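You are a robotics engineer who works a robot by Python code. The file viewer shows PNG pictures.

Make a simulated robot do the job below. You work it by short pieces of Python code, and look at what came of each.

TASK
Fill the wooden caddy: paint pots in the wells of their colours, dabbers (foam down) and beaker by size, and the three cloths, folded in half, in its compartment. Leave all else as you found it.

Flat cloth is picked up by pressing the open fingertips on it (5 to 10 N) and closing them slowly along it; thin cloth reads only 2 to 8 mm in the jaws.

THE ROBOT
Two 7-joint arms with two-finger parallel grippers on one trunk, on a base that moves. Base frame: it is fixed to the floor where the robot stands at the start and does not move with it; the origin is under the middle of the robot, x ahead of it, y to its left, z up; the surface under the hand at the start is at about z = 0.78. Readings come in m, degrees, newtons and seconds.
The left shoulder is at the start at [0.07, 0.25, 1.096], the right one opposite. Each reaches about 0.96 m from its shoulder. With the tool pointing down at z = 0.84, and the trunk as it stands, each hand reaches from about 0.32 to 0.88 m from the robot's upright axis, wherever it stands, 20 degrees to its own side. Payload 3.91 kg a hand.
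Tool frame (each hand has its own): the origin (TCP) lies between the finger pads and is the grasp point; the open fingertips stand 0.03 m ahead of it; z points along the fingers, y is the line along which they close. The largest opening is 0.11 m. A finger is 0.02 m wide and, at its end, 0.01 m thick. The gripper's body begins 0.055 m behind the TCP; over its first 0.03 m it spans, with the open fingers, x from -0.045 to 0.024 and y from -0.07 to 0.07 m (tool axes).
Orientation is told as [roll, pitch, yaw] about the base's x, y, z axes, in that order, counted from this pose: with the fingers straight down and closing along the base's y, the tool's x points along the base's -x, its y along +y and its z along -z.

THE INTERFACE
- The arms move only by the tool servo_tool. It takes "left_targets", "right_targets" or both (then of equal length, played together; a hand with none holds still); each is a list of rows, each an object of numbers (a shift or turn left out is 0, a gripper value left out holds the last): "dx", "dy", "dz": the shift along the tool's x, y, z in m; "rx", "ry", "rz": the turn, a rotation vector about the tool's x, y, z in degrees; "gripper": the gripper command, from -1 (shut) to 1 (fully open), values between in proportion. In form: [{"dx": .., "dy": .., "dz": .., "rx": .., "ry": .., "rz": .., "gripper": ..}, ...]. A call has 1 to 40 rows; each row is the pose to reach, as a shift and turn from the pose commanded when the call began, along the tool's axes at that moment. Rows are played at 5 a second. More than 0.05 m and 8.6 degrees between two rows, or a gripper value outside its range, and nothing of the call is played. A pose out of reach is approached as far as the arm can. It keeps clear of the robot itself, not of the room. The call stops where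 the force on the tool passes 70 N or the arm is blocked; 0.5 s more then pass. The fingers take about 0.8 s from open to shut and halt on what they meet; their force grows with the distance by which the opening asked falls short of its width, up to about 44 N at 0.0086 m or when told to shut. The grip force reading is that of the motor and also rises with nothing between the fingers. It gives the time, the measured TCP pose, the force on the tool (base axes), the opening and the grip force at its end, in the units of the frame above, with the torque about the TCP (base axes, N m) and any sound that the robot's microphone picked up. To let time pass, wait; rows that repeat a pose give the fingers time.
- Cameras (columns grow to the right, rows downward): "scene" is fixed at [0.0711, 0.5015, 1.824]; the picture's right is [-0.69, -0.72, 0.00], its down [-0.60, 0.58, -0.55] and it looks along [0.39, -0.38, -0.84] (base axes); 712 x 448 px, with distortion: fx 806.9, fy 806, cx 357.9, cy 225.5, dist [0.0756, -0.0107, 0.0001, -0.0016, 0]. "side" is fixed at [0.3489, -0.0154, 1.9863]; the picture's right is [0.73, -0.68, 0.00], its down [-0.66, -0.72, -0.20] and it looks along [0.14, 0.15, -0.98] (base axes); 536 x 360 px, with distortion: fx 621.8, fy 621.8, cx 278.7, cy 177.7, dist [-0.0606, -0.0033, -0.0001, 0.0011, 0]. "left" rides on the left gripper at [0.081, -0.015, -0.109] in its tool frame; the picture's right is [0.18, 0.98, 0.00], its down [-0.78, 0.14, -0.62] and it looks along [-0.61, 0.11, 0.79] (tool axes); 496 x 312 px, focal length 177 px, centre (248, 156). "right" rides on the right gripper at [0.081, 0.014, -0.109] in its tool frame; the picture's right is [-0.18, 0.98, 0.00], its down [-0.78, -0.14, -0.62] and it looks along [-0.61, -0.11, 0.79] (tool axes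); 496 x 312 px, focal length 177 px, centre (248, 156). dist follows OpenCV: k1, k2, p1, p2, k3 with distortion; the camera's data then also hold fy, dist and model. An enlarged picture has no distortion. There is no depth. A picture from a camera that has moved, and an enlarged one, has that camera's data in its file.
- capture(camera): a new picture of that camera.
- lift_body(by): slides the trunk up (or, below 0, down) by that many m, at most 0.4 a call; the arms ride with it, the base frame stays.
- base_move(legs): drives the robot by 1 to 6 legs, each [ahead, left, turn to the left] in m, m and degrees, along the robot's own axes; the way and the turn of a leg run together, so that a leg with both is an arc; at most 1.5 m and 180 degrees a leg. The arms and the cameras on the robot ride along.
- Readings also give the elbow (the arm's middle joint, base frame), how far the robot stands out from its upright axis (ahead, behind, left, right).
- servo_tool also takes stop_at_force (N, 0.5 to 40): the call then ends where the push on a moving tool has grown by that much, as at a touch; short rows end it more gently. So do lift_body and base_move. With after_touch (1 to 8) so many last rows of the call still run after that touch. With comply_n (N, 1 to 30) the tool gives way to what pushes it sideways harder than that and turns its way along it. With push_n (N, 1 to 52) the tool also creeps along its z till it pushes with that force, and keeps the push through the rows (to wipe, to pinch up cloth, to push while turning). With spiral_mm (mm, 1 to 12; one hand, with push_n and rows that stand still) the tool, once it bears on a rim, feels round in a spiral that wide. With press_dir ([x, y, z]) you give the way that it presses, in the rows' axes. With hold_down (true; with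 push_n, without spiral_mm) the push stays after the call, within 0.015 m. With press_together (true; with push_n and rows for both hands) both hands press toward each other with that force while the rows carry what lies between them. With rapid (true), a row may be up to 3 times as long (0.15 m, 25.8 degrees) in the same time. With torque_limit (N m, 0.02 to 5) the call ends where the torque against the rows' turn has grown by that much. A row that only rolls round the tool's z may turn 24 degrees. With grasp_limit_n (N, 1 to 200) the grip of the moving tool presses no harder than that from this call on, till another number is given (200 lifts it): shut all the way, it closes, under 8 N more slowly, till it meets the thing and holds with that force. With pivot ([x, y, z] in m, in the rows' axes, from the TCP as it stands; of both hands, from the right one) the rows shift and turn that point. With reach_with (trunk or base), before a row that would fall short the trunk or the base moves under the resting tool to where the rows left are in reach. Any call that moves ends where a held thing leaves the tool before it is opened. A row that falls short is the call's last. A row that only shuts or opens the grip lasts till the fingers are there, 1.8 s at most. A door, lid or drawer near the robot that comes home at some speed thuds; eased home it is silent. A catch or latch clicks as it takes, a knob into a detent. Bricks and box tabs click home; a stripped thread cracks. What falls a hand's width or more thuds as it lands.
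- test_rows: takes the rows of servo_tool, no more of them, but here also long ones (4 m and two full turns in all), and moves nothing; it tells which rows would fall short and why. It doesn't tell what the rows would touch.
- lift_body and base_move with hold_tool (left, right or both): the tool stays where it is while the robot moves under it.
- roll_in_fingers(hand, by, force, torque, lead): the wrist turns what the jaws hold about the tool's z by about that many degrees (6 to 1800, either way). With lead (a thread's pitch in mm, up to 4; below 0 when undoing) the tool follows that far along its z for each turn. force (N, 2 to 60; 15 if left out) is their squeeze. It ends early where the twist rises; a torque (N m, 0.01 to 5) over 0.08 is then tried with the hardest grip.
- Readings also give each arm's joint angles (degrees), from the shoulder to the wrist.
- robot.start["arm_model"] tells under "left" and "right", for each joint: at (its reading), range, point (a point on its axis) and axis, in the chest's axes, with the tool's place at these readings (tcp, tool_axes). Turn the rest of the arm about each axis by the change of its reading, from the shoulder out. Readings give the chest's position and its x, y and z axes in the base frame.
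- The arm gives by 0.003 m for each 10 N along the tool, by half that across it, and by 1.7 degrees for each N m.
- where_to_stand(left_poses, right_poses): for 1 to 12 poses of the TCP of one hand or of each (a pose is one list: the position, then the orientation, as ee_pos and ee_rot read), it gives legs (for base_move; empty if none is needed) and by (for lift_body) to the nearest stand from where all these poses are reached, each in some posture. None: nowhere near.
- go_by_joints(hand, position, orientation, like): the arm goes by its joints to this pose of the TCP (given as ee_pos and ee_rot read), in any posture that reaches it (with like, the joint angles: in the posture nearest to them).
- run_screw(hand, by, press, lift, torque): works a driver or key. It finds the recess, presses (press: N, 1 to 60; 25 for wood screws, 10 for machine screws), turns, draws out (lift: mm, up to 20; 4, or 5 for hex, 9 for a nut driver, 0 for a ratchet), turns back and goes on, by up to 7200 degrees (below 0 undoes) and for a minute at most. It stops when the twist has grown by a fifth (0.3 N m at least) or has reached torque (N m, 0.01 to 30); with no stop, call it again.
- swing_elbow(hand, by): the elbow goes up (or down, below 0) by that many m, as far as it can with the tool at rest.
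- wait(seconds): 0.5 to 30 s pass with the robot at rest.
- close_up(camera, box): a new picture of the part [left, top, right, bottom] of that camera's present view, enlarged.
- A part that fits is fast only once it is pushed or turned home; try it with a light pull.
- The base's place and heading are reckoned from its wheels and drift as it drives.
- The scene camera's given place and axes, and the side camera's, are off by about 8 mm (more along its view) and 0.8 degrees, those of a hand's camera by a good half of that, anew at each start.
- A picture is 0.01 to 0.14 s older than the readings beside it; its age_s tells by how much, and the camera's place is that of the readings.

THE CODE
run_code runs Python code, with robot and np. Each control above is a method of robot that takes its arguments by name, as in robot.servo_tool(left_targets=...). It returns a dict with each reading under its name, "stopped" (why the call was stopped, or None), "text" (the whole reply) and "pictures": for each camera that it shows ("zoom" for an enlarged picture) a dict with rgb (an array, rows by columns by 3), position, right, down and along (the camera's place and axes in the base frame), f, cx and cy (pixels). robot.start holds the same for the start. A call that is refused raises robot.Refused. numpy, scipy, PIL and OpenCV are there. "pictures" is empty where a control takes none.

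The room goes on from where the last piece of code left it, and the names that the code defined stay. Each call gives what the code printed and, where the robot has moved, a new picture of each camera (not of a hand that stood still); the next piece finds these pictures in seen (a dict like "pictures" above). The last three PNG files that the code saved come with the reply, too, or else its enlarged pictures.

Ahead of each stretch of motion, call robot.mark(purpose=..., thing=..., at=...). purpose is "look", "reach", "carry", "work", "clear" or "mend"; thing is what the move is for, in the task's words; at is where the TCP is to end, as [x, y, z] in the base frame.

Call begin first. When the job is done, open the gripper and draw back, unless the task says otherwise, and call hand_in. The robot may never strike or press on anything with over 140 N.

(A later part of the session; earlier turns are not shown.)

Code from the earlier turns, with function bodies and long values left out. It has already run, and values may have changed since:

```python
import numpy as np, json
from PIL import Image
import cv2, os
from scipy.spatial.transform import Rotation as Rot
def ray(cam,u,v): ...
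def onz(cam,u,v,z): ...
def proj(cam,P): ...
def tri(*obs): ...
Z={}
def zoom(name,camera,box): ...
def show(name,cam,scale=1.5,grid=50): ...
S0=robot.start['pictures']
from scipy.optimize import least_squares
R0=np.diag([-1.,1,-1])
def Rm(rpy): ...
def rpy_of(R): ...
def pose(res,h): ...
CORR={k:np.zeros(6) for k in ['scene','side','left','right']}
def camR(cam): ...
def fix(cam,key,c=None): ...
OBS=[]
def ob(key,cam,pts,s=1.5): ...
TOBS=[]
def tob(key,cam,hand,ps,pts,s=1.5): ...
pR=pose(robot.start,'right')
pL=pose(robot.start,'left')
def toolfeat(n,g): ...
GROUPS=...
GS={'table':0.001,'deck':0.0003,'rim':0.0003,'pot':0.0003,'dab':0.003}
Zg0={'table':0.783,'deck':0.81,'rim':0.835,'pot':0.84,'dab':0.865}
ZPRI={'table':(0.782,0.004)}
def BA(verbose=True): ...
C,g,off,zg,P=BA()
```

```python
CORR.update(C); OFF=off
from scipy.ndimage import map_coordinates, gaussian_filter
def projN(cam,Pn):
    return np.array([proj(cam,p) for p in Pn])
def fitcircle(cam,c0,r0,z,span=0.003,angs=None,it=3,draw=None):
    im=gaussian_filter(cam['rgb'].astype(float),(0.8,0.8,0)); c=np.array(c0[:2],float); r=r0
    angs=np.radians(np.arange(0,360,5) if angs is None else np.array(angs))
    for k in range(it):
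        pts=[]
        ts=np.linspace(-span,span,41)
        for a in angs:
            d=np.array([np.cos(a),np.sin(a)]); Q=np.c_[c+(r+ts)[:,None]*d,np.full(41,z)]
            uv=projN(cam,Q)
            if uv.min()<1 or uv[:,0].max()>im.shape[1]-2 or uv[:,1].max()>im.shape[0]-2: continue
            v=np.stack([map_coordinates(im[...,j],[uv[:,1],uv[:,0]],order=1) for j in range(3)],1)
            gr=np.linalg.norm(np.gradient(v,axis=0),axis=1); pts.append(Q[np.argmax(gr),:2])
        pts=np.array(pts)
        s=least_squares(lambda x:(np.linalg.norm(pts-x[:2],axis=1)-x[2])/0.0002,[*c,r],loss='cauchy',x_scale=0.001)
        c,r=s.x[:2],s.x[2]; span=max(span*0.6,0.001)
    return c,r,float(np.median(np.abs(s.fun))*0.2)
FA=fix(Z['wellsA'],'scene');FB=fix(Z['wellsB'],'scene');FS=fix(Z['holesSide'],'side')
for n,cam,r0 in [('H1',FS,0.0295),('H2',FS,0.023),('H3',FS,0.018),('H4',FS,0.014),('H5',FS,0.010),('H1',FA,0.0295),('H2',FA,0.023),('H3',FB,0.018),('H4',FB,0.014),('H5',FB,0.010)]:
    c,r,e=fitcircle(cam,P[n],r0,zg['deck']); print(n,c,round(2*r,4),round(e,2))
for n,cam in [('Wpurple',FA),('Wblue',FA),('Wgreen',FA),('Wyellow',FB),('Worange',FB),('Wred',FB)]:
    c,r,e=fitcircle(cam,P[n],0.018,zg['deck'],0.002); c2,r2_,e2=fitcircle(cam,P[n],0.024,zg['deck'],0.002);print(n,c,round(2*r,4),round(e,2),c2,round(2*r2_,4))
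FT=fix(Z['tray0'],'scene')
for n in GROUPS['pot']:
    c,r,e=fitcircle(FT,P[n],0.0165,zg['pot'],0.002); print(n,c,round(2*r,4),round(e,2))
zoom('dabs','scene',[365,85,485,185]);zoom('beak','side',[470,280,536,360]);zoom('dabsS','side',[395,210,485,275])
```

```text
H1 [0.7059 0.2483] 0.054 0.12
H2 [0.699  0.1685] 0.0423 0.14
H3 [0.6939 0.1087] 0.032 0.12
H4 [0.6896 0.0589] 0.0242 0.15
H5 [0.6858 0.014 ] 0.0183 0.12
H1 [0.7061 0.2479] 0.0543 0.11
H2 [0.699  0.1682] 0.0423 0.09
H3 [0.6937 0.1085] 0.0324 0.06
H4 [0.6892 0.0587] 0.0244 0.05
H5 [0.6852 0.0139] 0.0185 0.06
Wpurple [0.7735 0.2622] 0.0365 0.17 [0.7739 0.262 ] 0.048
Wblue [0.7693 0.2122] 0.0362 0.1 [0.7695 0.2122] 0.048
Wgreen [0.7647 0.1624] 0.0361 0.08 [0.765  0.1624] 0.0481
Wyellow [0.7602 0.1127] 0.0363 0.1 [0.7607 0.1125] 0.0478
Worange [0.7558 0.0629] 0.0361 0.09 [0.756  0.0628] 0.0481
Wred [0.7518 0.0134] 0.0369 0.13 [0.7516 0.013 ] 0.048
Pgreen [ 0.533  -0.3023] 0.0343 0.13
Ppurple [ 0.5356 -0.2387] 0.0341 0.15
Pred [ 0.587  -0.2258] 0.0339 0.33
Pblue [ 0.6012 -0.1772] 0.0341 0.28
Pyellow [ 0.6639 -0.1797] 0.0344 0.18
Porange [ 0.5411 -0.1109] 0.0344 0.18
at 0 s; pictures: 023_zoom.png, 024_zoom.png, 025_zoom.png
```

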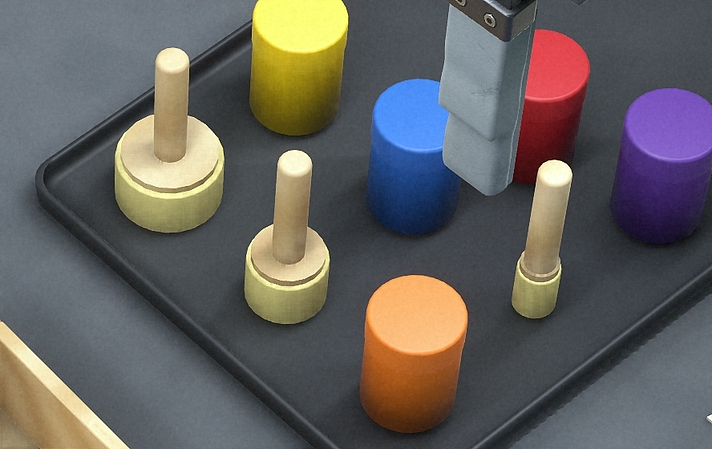

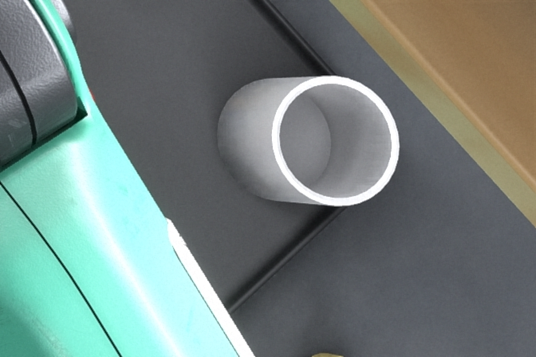

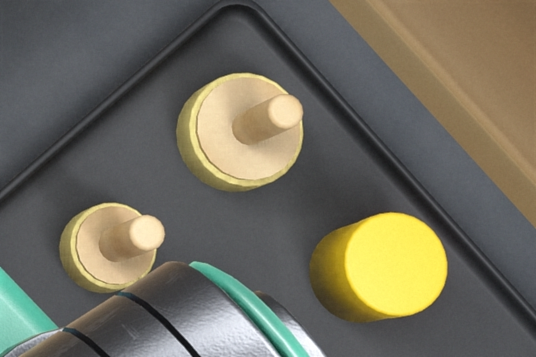

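```python
Fd=fix(Z['dabs'],'scene');Fb=fix(Z['beak'],'side');FdS=fix(Z['dabsS'],'side')
for z in (0.85,0.86,0.865,0.87,0.88):
    c,r,e=fitcircle(Fb,onz(Fb,336,141,z),0.026,z,0.0015); print('beaker top',z,c,2*r,e)
print('beaker bottom',onz(Fb,278,139,0.785))
print('dab bottoms',onz(Fd,169,187,0.785),onz(Fd,286,289,0.785),onz(Fd,534,299,0.785))
print('pot bottom',onz(Fd,409,391,0.785), P['Porange'])
for n,w in [('D4',108),('D3',83),('D1',46),('stick',34)]:
    p=P.get(n,P['D1']); print(n,w/Fd['f']*((np.array([p[0],p[1],0.795])-Fd['position'])@Fd['along']))
Fs=fix(S0['scene'],'scene');Fsd=fix(S0['side'],'side');Fr=fix(S0['right'],'right')
print('table corners',onz(Fs,17,245,0.78),onz(Fsd,65,174,0.78),onz(Fs,562,56,0.78),onz(Fs,712,155,0.78),onz(Fs,410,0,0.78))
print('cabinet floor',onz(Fs,636,87,0),onz(Fs,712,125,0), onz(Fr,80,120,0),onz(Fr,0,150,0))
print('well floor', [onz(FB,336,176,z) for z in (0.785,0.788)],P['Wred'])
def smooth_path(pts,rad):
    pts=[np.array(p,float) for p in pts]; out=[pts[0]]; idx=[0]
    for i in range(1,len(pts)-1):
        a,b,c=pts[i-1],pts[i],pts[i+1]; r=rad[i-1] if hasattr(rad,'__len__') else rad
        la,lc=np.linalg.norm(a-b),np.linalg.norm(c-b)
        ra=min(r,la*(0.5 if i>1 else 0.8)); rc=min(r,lc*(0.5 if i<len(pts)-2 else 0.8))
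        A=b+(a-b)/max(la,1e-9)*ra; Cc=b+(c-b)/max(lc,1e-9)*rc
        for t in np.linspace(0,1,13):
            out.append((1-t)**2*A+2*t*(1-t)*b+t*t*Cc)
            if abs(t-0.5)<1e-6: idx.append(len(out)-1)
    out.append(pts[-1]); idx.append(len(out)-1)
    out=np.array(out); s=np.r_[0,np.cumsum(np.linalg.norm(np.diff(out,axis=0),axis=1)+1e-9)]
    return out,s,s[idx]
from scipy.spatial.transform import Slerp
ST={'res':robot.start}
def cur(h): return pose(ST['res'],h)
def gcmd(w): return float(np.clip(w/0.055-1,-1,1))
def plan(h,wps,v=0.04,w=7.5,rad=0.04,n=None,start=None):
    """wps: list of (pos, R or None, opening or None) -> list of (pos,R,opening or None)"""
    p0,Rc=start or cur(h); pts=[p0];Rs=[Rc];gs=[GAP[h]]
    for p,R,g in wps: pts.append(np.array(p,float));Rs.append(Rs[-1] if R is None else R);gs.append(gs[-1] if g is None else g)
    out,s,sk=smooth_path(pts,rad); sl=Slerp(sk,Rot.from_matrix(np.array(Rs)))
    ss=np.linspace(0,s[-1],600); pp=np.stack([np.interp(ss,s,out[:,j]) for j in range(3)],1); rr=sl(np.clip(ss,0,sk[-1]))
    cost=np.maximum(np.linalg.norm(np.diff(pp,axis=0),axis=1)/v,np.degrees((rr[1:]*rr[:-1].inv()).magnitude())/w)
    cc=np.r_[0,np.cumsum(cost)]; T=cc[-1]
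    N=n or int(np.ceil(T+2)); ta=min(2.0,N/2); t=np.arange(1,N+1)*1.0
    vm=T/(N-ta); u=np.where(t<ta,0.5*vm*t*t/ta,np.where(t>N-ta,T-0.5*vm*(N-t)**2/ta,vm*(t-ta/2)))
    si=np.clip(np.interp(u,cc,ss),0,sk[-1])
    chg=any(g is not None for _,_,g in wps)
    return [(np.array([np.interp(x,s,out[:,j]) for j in range(3)]),sl([x]).as_matrix()[0],float(np.interp(x,sk,gs)) if chg else None) for x in si]
def torows(h,traj,base=None):
    p0,Rc=base or cur(h); rows=[]
    for p,R,g in traj:
        d=Rc.T@(p-p0); rv=np.degrees(Rot.from_matrix(Rc.T@R).as_rotvec())
        row=dict(dx=float(d[0]),dy=float(d[1]),dz=float(d[2]),rx=float(rv[0]),ry=float(rv[1]),rz=float(rv[2]))
        if g is not None: row['gripper']=gcmd(g)
        rows.append(row)
    return rows
GAP={'left':0.11,'right':0.11}
def status(res,hs):
    for h in hs: print(h,'pos',np.array(res[h+'_ee_pos']),'rot',res[h+'_ee_rot'],'F',res[h+'_wrist_force'],'gap',res[h+'_finger_gap'],'gf',res[h+'_grasp_force'],'elbow',res[h+'_elbow'],'q',res[h+'_joint angles'])
    print('t',res['time'],'stopped',res['stopped'],'chest',res.get('chest position'))
    for l in res['text'].split('\n'):
        if not any(l.startswith(k) for k in ('left_','right_','time','trunk','robot x','stands','chest')): print('  >',l)
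def run(trajs,quiet=False,**kw):
    N=max(len(t) for t in trajs.values()); a={}
    for h,t in trajs.items():
        t=list(t)+[t[-1]]*(N-len(t)); a[h+'_targets']=torows(h,t)
    res=robot.servo_tool(**a,**kw); ST['res']=res
    for h,t in trajs.items():
        if t[-1][2] is not None: GAP[h]=t[-1][2]
    if not quiet: status(res,list(trajs))
    return res
def test(trajs,**kw):
    N=max(len(t) for t in trajs.values())
    r=robot.test_rows(**{h+'_targets':torows(h,list(t)+[t[-1]]*(N-len(t))) for h,t in trajs.items()}); print(r['text'])
def Y(yaw): return Rm([0,0,yaw])
t=plan('right',[((0.587,-0.226,0.90),Y(28),0.05),((0.587,-0.226,0.841),None,None),((0.587,-0.226,0.93),None,None),((0.752,0.013,0.93),Y(5),None),((0.752,0.013,0.84),None,None)]);print(len(t));test({'right':t})
```

```text
beaker top 0.85 [ 0.661  -0.3095] 0.05219297138432434 0.05185070298323324
beaker top 0.86 [ 0.6582 -0.3069] 0.05173364389666406 0.05473924006497988
beaker top 0.865 [ 0.6569 -0.3056] 0.05150151683225535 0.050883222236695884
beaker top 0.87 [ 0.6555 -0.3043] 0.05127564437195482 0.054964589599063376
beaker top 0.88 [ 0.6528 -0.3017] 0.05081469065282079 0.05438734825191985
beaker bottom [ 0.6607 -0.3094  0.785 ]
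dab bottoms [ 0.6674 -0.1173  0.785 ] [ 0.6041 -0.1143  0.785 ] [ 0.5384 -0.1756  0.785 ]
pot bottom [ 0.5416 -0.113   0.785 ] [ 0.5414 -0.1116  0.8328]
D4 0.039741395268768694
D3 0.02996603725765497
D1 0.016569443658001292
stick 0.012246980095044433
table corners [0.8896 0.4382 0.78  ] [0.2112 0.4637 0.78  ] [ 0.5642 -0.458   0.78  ] [ 0.2602 -0.4564  0.78  ] [ 0.8505 -0.3684  0.78  ]
cabinet floor [ 0.697  -1.2254 -0.    ] [ 0.4605 -1.2586  0.    ] [ 0.7436 -1.3697  0.    ] [ 0.8585 -2.1907  0.    ]
well floor [array([0.7491, 0.0168, 0.785 ]), array([0.7472, 0.0182, 0.788 ])] [0.7513 0.013  0.8046]
19
every row is in reach
at 0 s; pictures: scene, side
```

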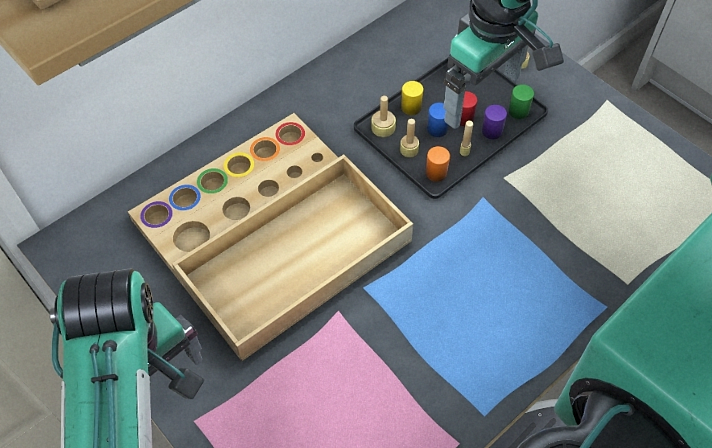

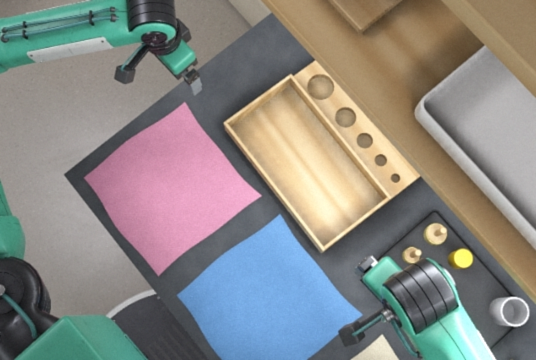

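```python
P['Pred']=np.array([0.5875,-0.2259,0.8328]);P['B']=np.array([0.661,-0.3095,0.85])
tg=P['Pred']-OFF['right']+[0,0,0.055]
robot.mark(purpose='reach',thing='red paint pot',at=list(tg-[0,0,0.047]))
res=run({'right':plan('right',[(tg+[0,0,0.04],Y(28),0.048),(tg,None,None)])})
def zoomat(name,camera,pt,half,told=False):
    cam=robot.capture(camera=camera)['pictures'][camera]
    u,v=proj(fix(cam,camera),pt); Hh,W=cam['rgb'].shape[:2]; hw=half*W/Hh
    u=np.clip(u,hw,W-hw); v=np.clip(v,half,Hh-half)
    return zoom(name,camera,[int(u-hw),int(v-half),int(u+hw),int(v+half)])
zoomat('a','right',P['Pred']-OFF['right'],45)
```

```text
right pos [ 0.5856 -0.2287  0.8889] rot [-0.2, 0.0, 28.1] F [0.0, 0.0, 0.0] gap 0.0481 gf 0.0 elbow [0.3601, -0.5261, 1.0879] q [88.9, 46.5, -90.4, 102.8, -91.4, 88.8, -151.7]
t 2.6 stopped None chest [0.0038, 0.0004, 1.0936]
  > right joints allow a turn about the tool's z of: [320.0, -20.0]
at 3 s; pictures: scene, right, side, 030_zoom.png
```

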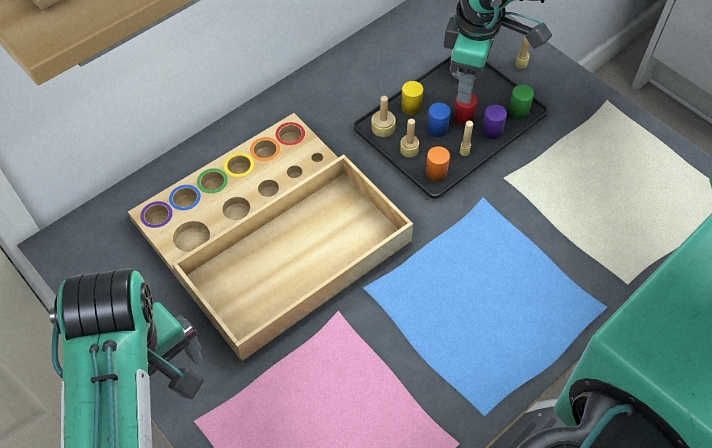

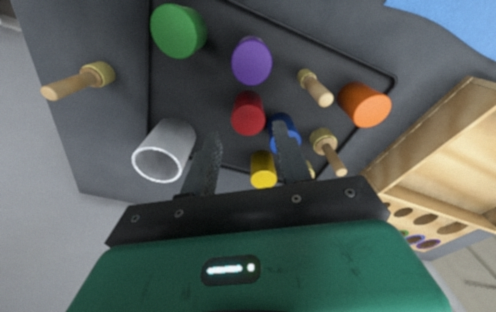

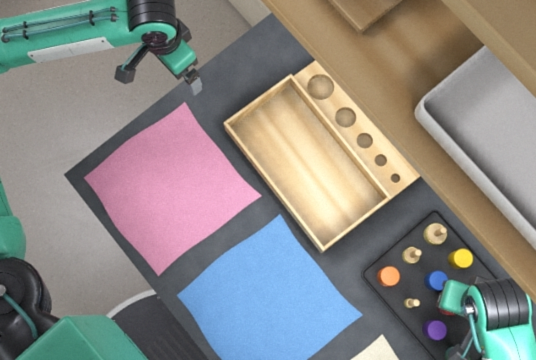

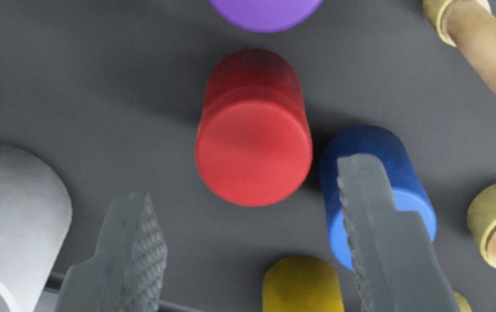

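```python
def projV(cam,Q):
    q=(np.asarray(Q,float)-cam['position'])@np.array([cam['right'],cam['down'],cam['along']]).T
    return np.stack([cam['f']*q[...,0]/q[...,2]+cam['cx'],cam['f']*q[...,1]/q[...,2]+cam['cy']],-1)
def fitmodel(cam,circles,d0=(0,0,0),spans=(0.004,0.002,0.001,0.0008),zsig=0.003,name=None,minG=2.0,mask=None):
    """circles: (centre,r,angles). finds shift d so that centre+d is where this camera sees it"""
    im=gaussian_filter(cam['rgb'].astype(float),(0.8,0.8,0)); d=np.array(d0,float); Hh,W=im.shape[:2]
    for span in spans:
        E=[];ts=np.linspace(-span,span,41)
        for c,r,angs in circles:
            for a in np.radians(np.arange(0,360,4) if angs is None else angs):
                e=np.array([np.cos(a),np.sin(a),0]); uv=projV(cam,np.array(c)+d+(r+ts)[:,None]*e)
                if uv.min()<1 or uv[:,0].max()>W-2 or uv[:,1].max()>Hh-2: continue
                if mask is not None and mask[int(uv[20,1]),int(uv[20,0])]: continue
                v=np.stack([map_coordinates(im[...,j],[uv[:,1],uv[:,0]],order=1) for j in range(3)],1)
                step=np.linalg.norm(uv[1]-uv[0]); gr=np.linalg.norm(np.gradient(v,axis=0),axis=1)/step; k=np.argmax(gr)
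                if gr[k]<minG or k in(0,40): continue
                E.append((np.array(c,float),r,uv[k],ray(cam,*uv[k])[1]))
        Cc=np.array([e[0] for e in E]);rr=np.array([e[1] for e in E]);D=np.array([e[3] for e in E])
        def f(x):
            cc=Cc+x; X=cam['position']+D*((cc[:,2]-cam['position'][2])/D[:,2])[:,None]
            return np.r_[(np.linalg.norm((X-cc)[:,:2],axis=1)-rr)/0.00025,np.full(4,(x[2]-d0[2])/zsig)]
        s=least_squares(f,d,loss='cauchy',x_scale=0.001); d=s.x
    inl=np.abs(s.fun[:-4])<1.5
    if name:
        sc=2; o=cv2.resize(cam['rgb'],None,fx=sc,fy=sc,interpolation=cv2.INTER_CUBIC)
        for e,i in zip(E,inl): cv2.circle(o,tuple(np.round((e[2]+0.5)*sc-0.5).astype(int)),1,(0,255,255) if i else (255,0,255),-1)
        Image.fromarray(o).save(name+'.png')
    return d,int(inl.sum()),len(E)
def facing(cam,c,half,away=False):
    a=np.degrees(np.arctan2(cam['position'][1]-c[1],cam['position'][0]-c[0]))+(180 if away else 0)
    return np.arange(a-half,a+half+1,3)
def intool(h,p):
    p0,R=cur(h); return R.T@(np.array(p)-p0)
cam=fix(Z['a'],'right')
for zs in (0.003,0.00002):
    d,n,m=fitmodel(cam,[(P['Pred']-[0,0,0.001],0.017,facing(cam,P['Pred'],100,True)),(P['Pred']-[0,0,0.047],0.017,facing(cam,P['Pred'],60))],d0=-OFF['right'],name='fit',zsig=zs);print(d,n,m,intool('right',P['Pred']+d))
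p0,R=cur('right')
for s in(1,-1): print([proj(cam,p0+R@[x,s*y,0.03]) for x,y in [(0.01,0.024),(0.01,0.034),(-0.01,0.024)]])
```

```text
[-0.0026 -0.0016  0.0022] 104 108 [0.0001 0.0016 0.0539]
[-0.0014 -0.0015 -0.0002] 61 105 [-0.001   0.0011  0.0563]
[array([334.4914, 152.4543]), array([374.6299, 145.498 ]), array([342.3647, 218.7271])]
[array([149.7056, 184.4793]), array([112.7719, 190.8802]), array([170.4945, 246.3876])]
at 3 s; pictures: fit.png
```

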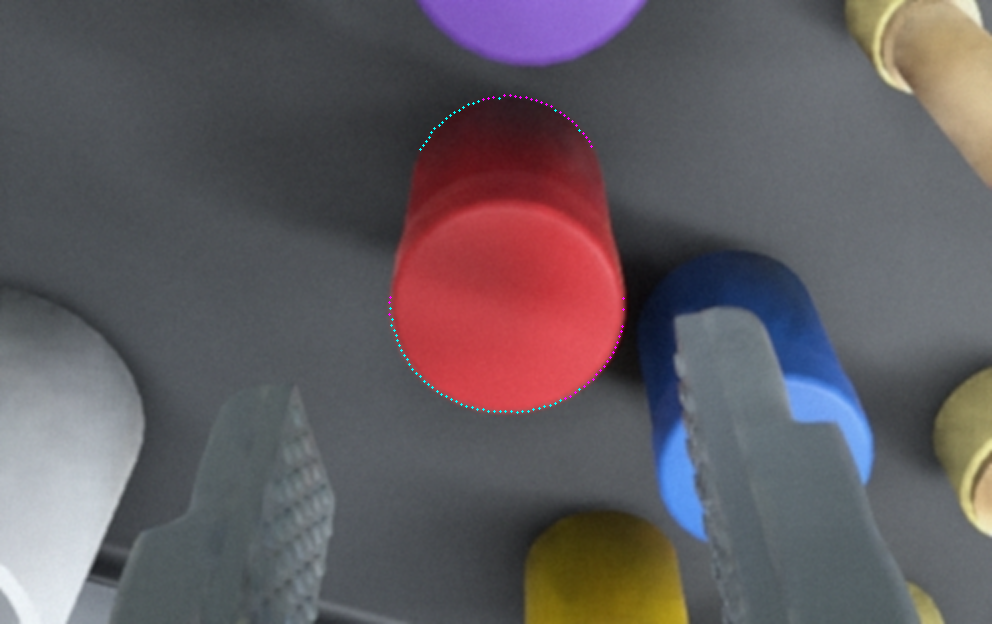

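```python
p0,R=cur('right'); tg=p0+R@[-0.0003,0.0012,0.0475]
t=plan('right',[(tg,Y(28),None)],v=0.025)
t+=[(tg,Y(28),0.0)]
res=run({'right':t},grasp_limit_n=25)
zoomat('a','right',tg-[0,0,0.025],45)
```

```text
right pos [ 0.5854 -0.2276  0.8413] rot [0.3, 0.0, 28.1] F [-0.3, 0.5, 1.9] gap 0.0333 gf 26.1 elbow [0.361, -0.5238, 1.0659] q [84.7, 46.1, -91.9, 102.0, -94.7, 84.9, -152.0]
t 5.0 stopped None chest [0.0036, 0.0005, 1.0936]
  > right joints allow a turn about the tool's z of: [320.0, -20.0]
at 5 s; pictures: scene, right, side, 034_zoom.png
```

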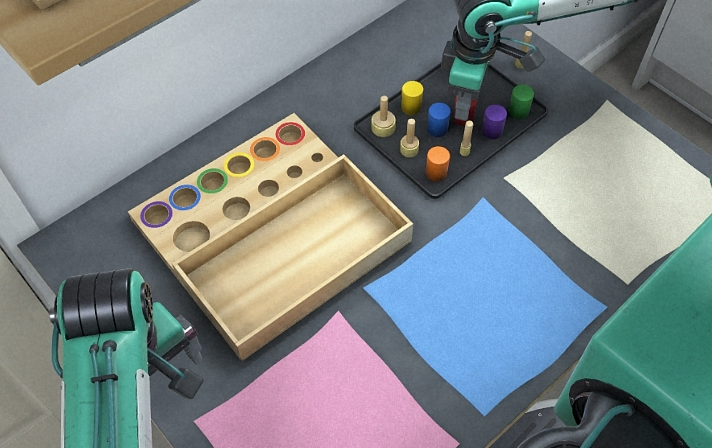

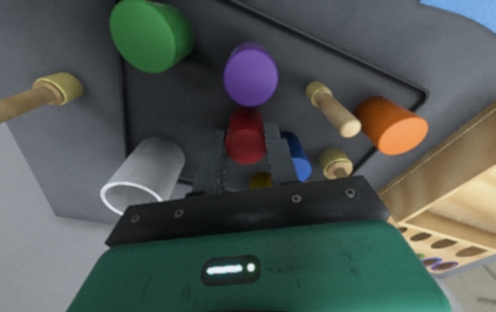

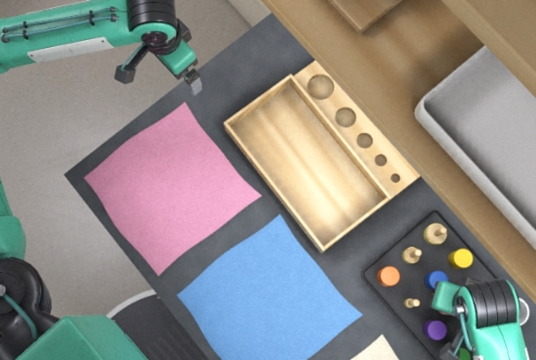

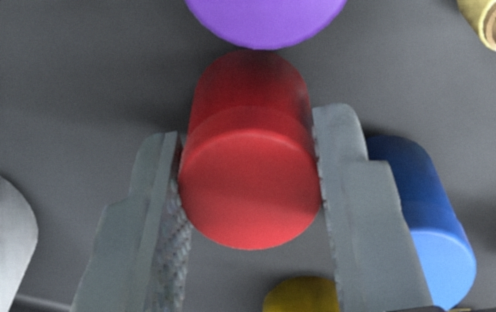

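```python
WELL={'purple':(0.7738,0.2621),'blue':(0.7694,0.2122),'green':(0.7649,0.1624),'yellow':(0.7605,0.1126),'orange':(0.7560,0.0628),'red':(0.7516,0.0130)}
HOLE={'H1':((0.7060,0.2481),0.027),'H2':((0.6990,0.1683),0.0211),'H3':((0.6938,0.1086),0.0161),'H4':((0.6894,0.0588),0.0121),'H5':((0.6854,0.0140),0.0092)}
ZD=0.8046
p0,R=cur('right'); w=np.array([*WELL['red'],ZD])-OFF['right']
robot.mark(purpose='carry',thing='red paint pot',at=[w[0],w[1],0.842])
res=run({'right':plan('right',[((p0[0],p0[1],0.945),None,None),((w[0],w[1],0.935),Y(0),None),((w[0],w[1],0.878),None,None)],rad=0.04)})
zoomat('a','right',w+[0,0,0.02],50); zoomat('b','scene',w+[0,0,0.02],45)
```

```text
right pos [0.7508 0.011  0.8777] rot [0.1, 0.2, -0.2] F [-0.2, -0.1, -0.9] gap 0.0333 gf 26.4 elbow [0.47, -0.2369, 1.0821] q [88.0, 1.0, -90.2, 45.7, -91.2, 88.3, -135.0]
t 8.4 stopped None chest [0.0045, 0.002, 1.0954]
  > right joints allow a turn about the tool's z of: [300.0, -30.0]
at 8 s; pictures: scene, right, side, 038_zoom.png, 040_zoom.png
```

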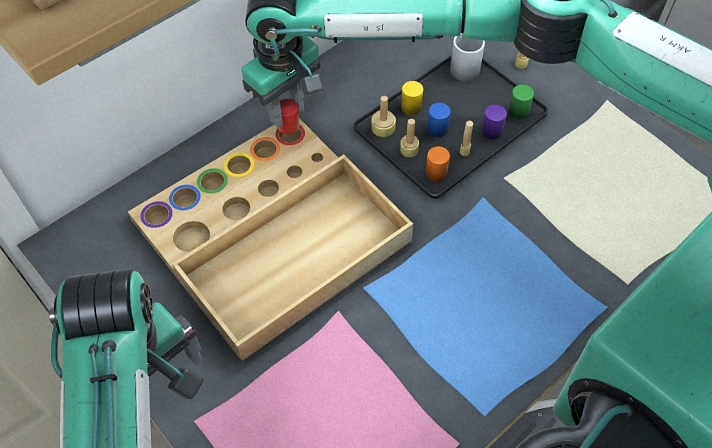

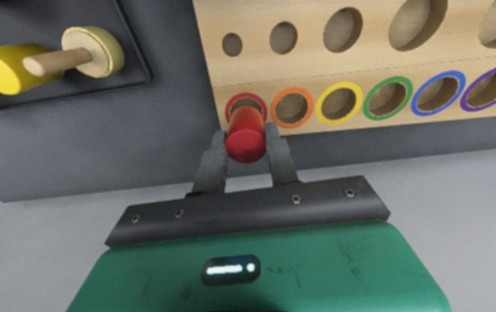

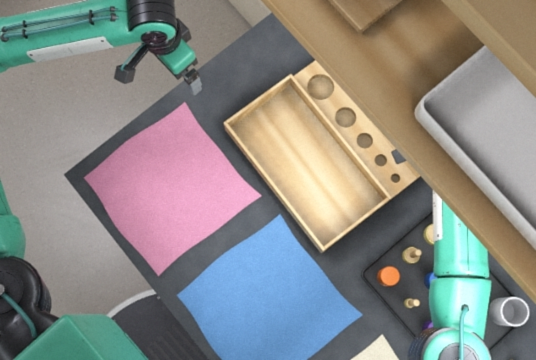

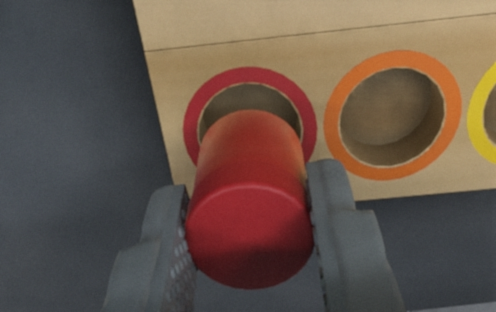

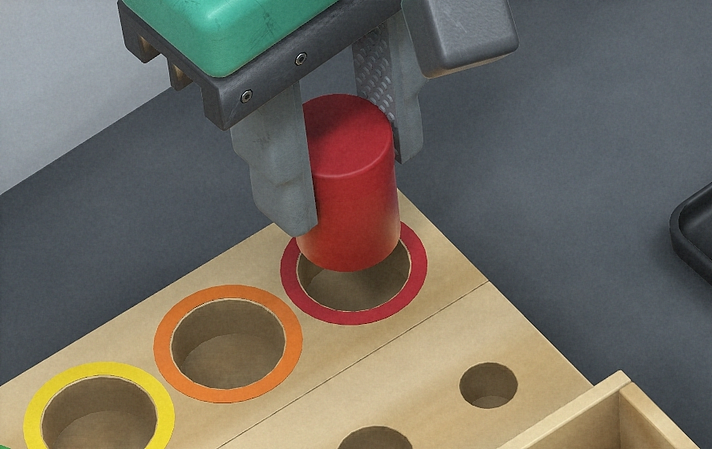

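```python
def wpt(n): return np.array([*WELL[n],ZD])
cam=fix(Z['a'],'right'); p0,R=cur('right')
dw,n,m=fitmodel(cam,[(wpt('red'),0.024,facing(cam,wpt('red'),120)),(wpt('orange'),0.024,None),(wpt('yellow'),0.024,None)],d0=-OFF['right'],name='fit1');print('well',dw,n,m)
top=p0+R@[0,0,0.0075]; bot=p0+R@[0,0,0.0545]
dp,n,m=fitmodel(cam,[(top,0.017,facing(cam,top,70,True)),(bot,0.017,facing(cam,top,70))],name='fit2');print('pot',dp,n,m)
db,n,m=fitmodel(cam,[(bot,0.017,facing(cam,top,75))],d0=dp,zsig=0.0001);print('bot',db,n,m)
print('move',wpt('red')+dw-(bot+db))
cs=fix(Z['b'],'scene')
dw2,n,m=fitmodel(cs,[(wpt('red'),0.024,facing(cs,wpt('red'),100)),(wpt('orange'),0.024,None),(wpt('yellow'),0.024,None)],zsig=0.0001);print('well',dw2,n,m)
db2,n,m=fitmodel(cs,[(bot+db-dw,0.017,facing(cs,top,75))],zsig=0.0001,name='fit3');print('bot',db2,n,m)
print('move',wpt('red')+dw2-(bot+db-dw+db2))
```

```text
well [-0.0005 -0.0022 -0.0006] 188 196
pot [ 0.0011 -0.0002 -0.0018] 91 94
bot [ 0.0011 -0.0001 -0.0018] 50 51
move [-0.0007 -0.0001 -0.0174]
well [-0. -0.  0.] 213 214
bot [ 0.0004 -0.0004  0.    ] 51 51
move [-0.0011  0.0002 -0.0174]
at 8 s; pictures: fit1.png, fit2.png, fit3.png
```

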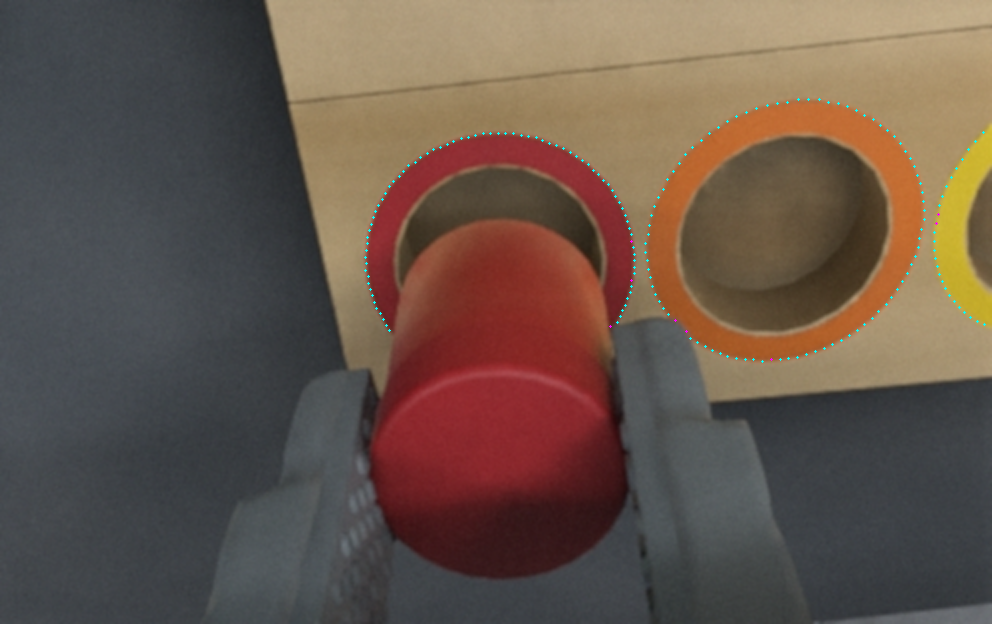

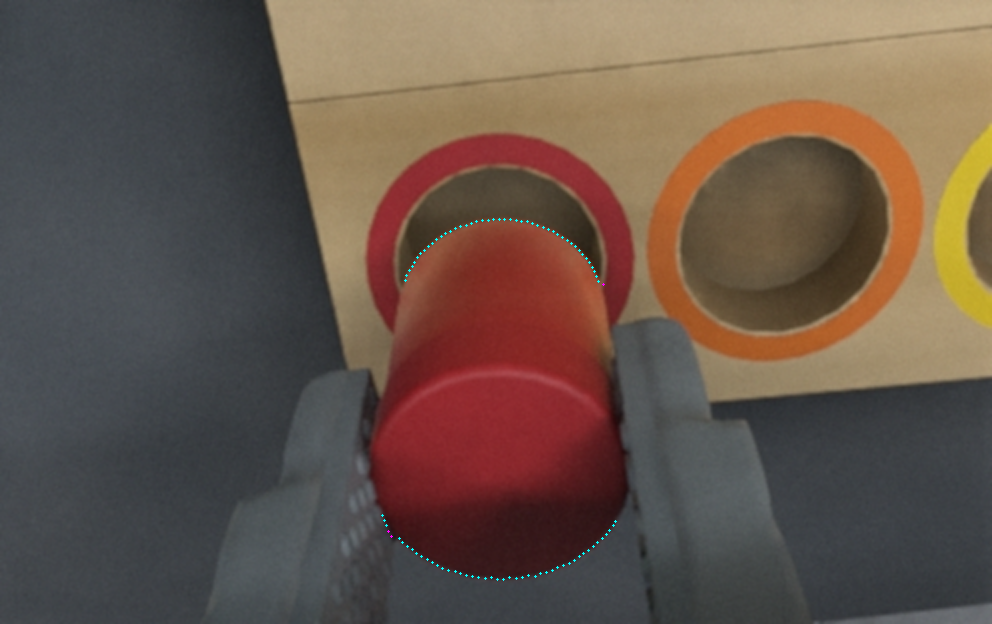

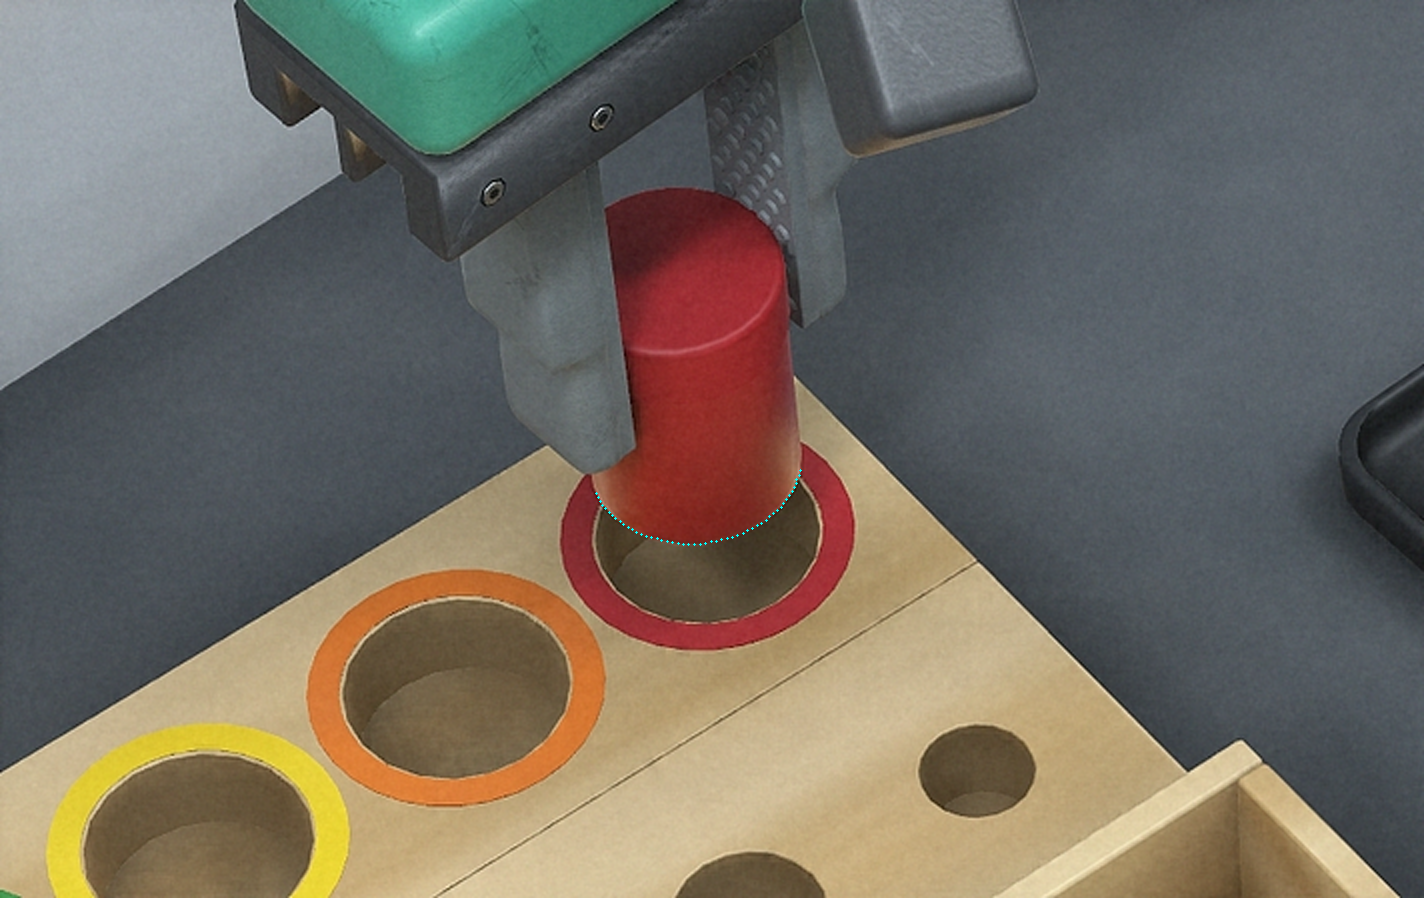

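```python
def lower(h,dxy,clear,depth,f=5,**kw):
    p0,R=cur(h); a=p0+[dxy[0],dxy[1],-max(clear-0.008,0.002)]; b=p0+[dxy[0],dxy[1],-clear-depth]
    n=int(np.ceil((a[2]-b[2])/0.005))
    t=[(p0+(a-p0)*[1,1,0.5],R,None),(a,R,None)]+[(a+(b-a)*k/n,R,None) for k in range(1,n+1)]
    r=run({h:t},stop_at_force=f,**kw); print('went in by',p0[2]-clear-r[h+'_ee_pos'][2]); return r
res=lower('right',(-0.0009,0.0),0.0174,0.023)
```

```text
right pos [0.7492 0.01   0.8442] rot [0.1, 0.2, -0.3] F [-0.3, 0.1, 0.8] gap 0.0333 gf 25.9 elbow [0.469, -0.2379, 1.064] q [85.6, 1.1, -91.2, 45.6, -92.2, 85.8, -135.1]
t 10.8 stopped stopped in row 9 (right hand): the force on the tool changed by as much as was asked; the commanded pose now lies on the row's line, as far along as the tool got chest [0.0043, 0.002, 1.0953]
  > right joints allow a turn about the tool's z of: [310.0, -30.0]
  > stopped in row 9 (right hand): the force on the tool changed by as much as was asked; the commanded pose now lies on the row's line, as far along as the tool got
went in by 0.016100000000000114
at 11 s; pictures: scene, right, side
```

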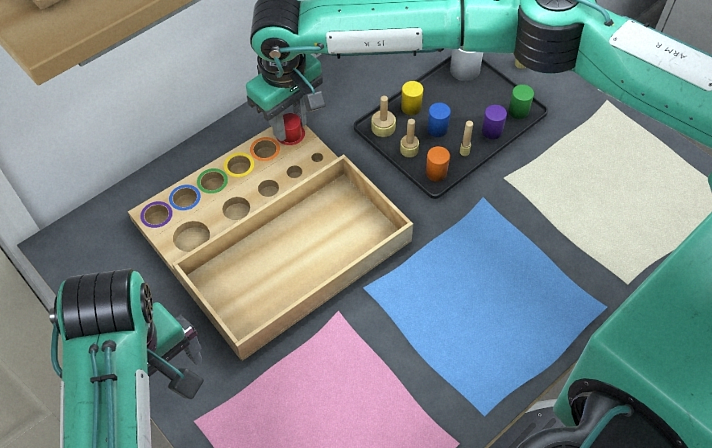

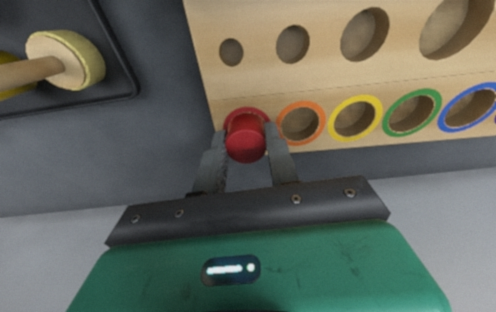

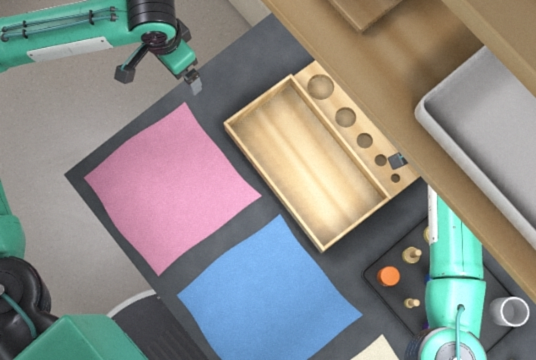

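```python
for dz in (0.015,0.018,0.021):
    c=wpt('orange')-[0,0,dz]
    print(dz,fitmodel(cs,[(c,0.018,facing(cs,c,45,True))],zsig=0.00001,minG=0.5,spans=(0.003,0.002,0.001)))
zoomat('b','scene',wpt('red')+[0,0,0.01],40)
for yaw,p in [(-70,(0.533,-0.302,0.84)),(-70,(0.664,-0.18,0.84)),(-70,(0.756,0.063,0.84)),(-80,(0.774,0.262,0.84))]:
    r=robot.where_to_stand(left_poses=[[*p,0,0,yaw]]); print(r['text'])
```

```text
0.015 (array([-0.002 ,  0.0013,  0.    ]), 30, 31)
0.018 (array([0.0001, 0.0001, 0.    ]), 30, 31)
0.021 (array([ 0.0021, -0.0012,  0.    ]), 30, 31)
legs: [[0.0, 0.0, -30.0]]
by: 0.0
legs: [[0.15, -0.075, 0.0]]
by: 0.0
legs: [[0.15, 0.0, 0.0]]
by: 0.0
legs: [[0.15, 0.0, 0.0]]
by: 0.0
at 11 s; pictures: scene, side, 045_zoom.png
```

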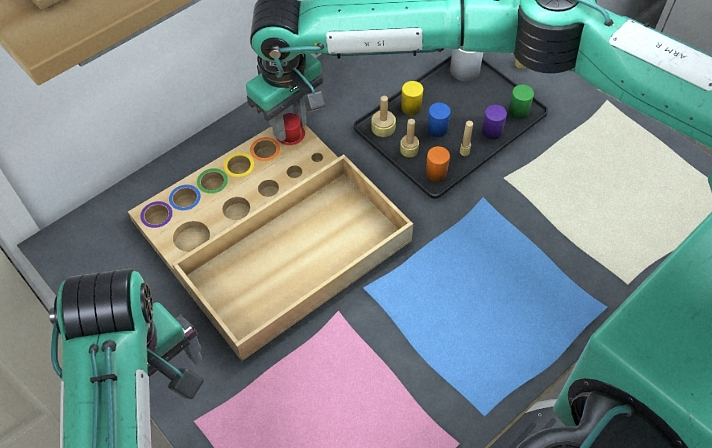

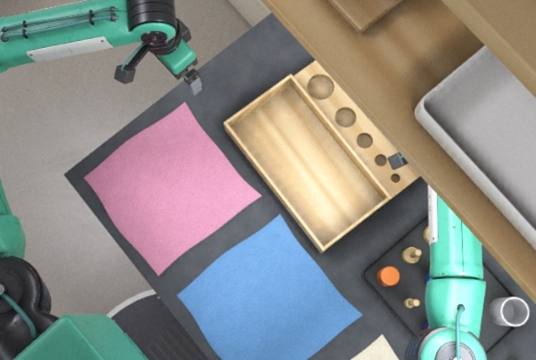

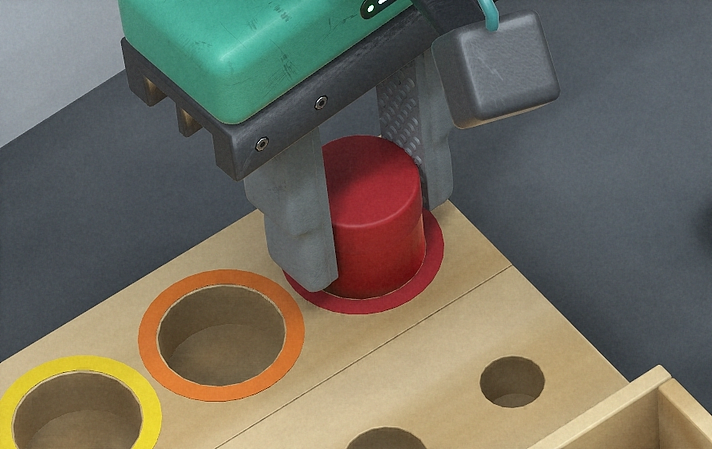

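```python
p0,R=cur('right')
park=(0.45,-0.50,0.96)
def longtest(**hs):
    a={}
    N=max(len(v) for v in hs.values())
    for h,l in hs.items():
        l=list(l)+[l[-1]]*(N-len(l)); a[h+'_targets']=torows(h,[(np.array(p,float),R,None) for p,R in l])
    print(robot.test_rows(**a)['text'])
rr=[(p0+[0,0,0.1],R),(park,Y(-20))]
for n in ['orange','yellow','blue','green','purple']:
    pp=P['P'+n]; w=wpt(n)
    print(n); longtest(right=rr,left=[((0.51,0.43,0.95),Y(0)),((0.5,0.1,0.95),Y(-40)),((pp[0],pp[1],0.94),Y(-70)),((pp[0],pp[1],0.84),Y(-70)),((pp[0],pp[1],0.94),Y(-70)),((w[0],w[1],0.94),Y(-70)),((w[0],w[1],0.84),Y(-70))])
```

```text
orange
every row is in reach
yellow
every row is in reach
blue
every row is in reach
green
left hand would fall short: row 3, 4, 5 (row 3: joint 2 at its end (1 is at the shoulder); short by 0.021 m and 2.0 degrees; another posture of the arm reaches the last pose; with reach_with the robot looks for a place from which the rows are in reach)
purple
every row is in reach
at 11 s; pictures: scene, side
```

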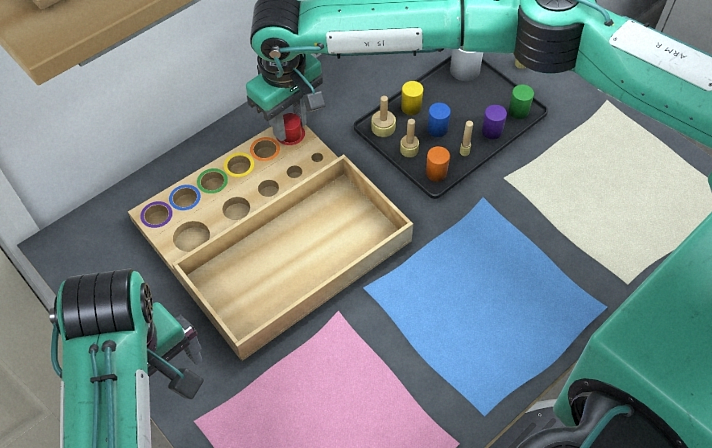

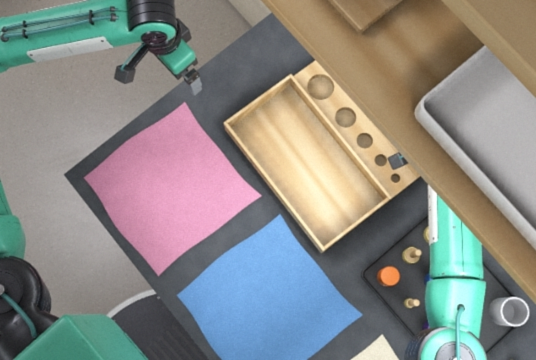

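```python
P['Porange']=np.array([0.5413,-0.1113,0.8328])
p0,R=cur('right'); park=(0.54,-0.54,0.95)
robot.mark(purpose='clear',thing='red paint pot',at=[p0[0],p0[1],0.90])
res=run({'right':[(p0,R,0.05)]},quiet=True)
tg=P['Porange']-OFF['left']+[0,0,0.056]
tr=plan('right',[(p0+[0,0,0.10],None,None),(park,Y(-30),None)],rad=0.05)
tl=plan('left',[(tg+[0,0,0.05],Y(-70),0.048),(tg,None,None)],rad=0.05,n=len(tr)+3)
print(len(tr),len(tl),min(np.linalg.norm(a[0]-b[0]) for a,b in zip(tl,tr+[tr[-1]]*3)))
robot.mark(purpose='reach',thing='orange paint pot',at=list(tg-[0,0,0.047]))
res=run({'right':tr,'left':tl})
def locpot(h,n,name='fit'):
    pt=P['P'+n]; cam=fix(zoomat('a',h,pt-OFF[h]-[0,0,0.02],45),h)
    d,k,m=fitmodel(cam,[(pt-[0,0,0.001],0.017,facing(cam,pt,100,True)),(pt-[0,0,0.047],0.017,facing(cam,pt,60))],d0=-OFF[h],name=name,spans=(0.006,0.003,0.0015,0.001))
    print('pot shift',d,k,m,'in tool',intool(h,pt+d)); return pt+d
pp=locpot('left','orange')
```

```text
19 22 0.434144263223087
right pos [ 0.5408 -0.54    0.9493] rot [0.3, -0.1, -29.8] F [0.0, -0.2, -0.2] gap 0.0503 gf 0.1 elbow [0.1801, -0.6349, 1.101] q [92.6, 76.8, -86.1, 95.0, -88.9, 95.9, -132.0]
left pos [ 0.546  -0.1095  0.8897] rot [0.0, 0.0, -70.0] F [0.0, 0.3, 0.3] gap 0.047 gf 0.0 elbow [0.467, 0.253, 1.041] q [81.9, 3.3, -82.0, 85.7, 81.2, -96.7, 11.3]
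t 16.9 stopped None chest [0.0042, -0.0023, 1.0944]
  > left joints allow a turn about the tool's z of: [180.0, -160.0]
  > right joints allow a turn about the tool's z of: [300.0, -40.0]
pot shift [0.0034 0.0003 0.0027] 108 108 in tool [-0.001  -0.0017  0.0542]
at 17 s; pictures: scene, right, left, side, fit.png
```

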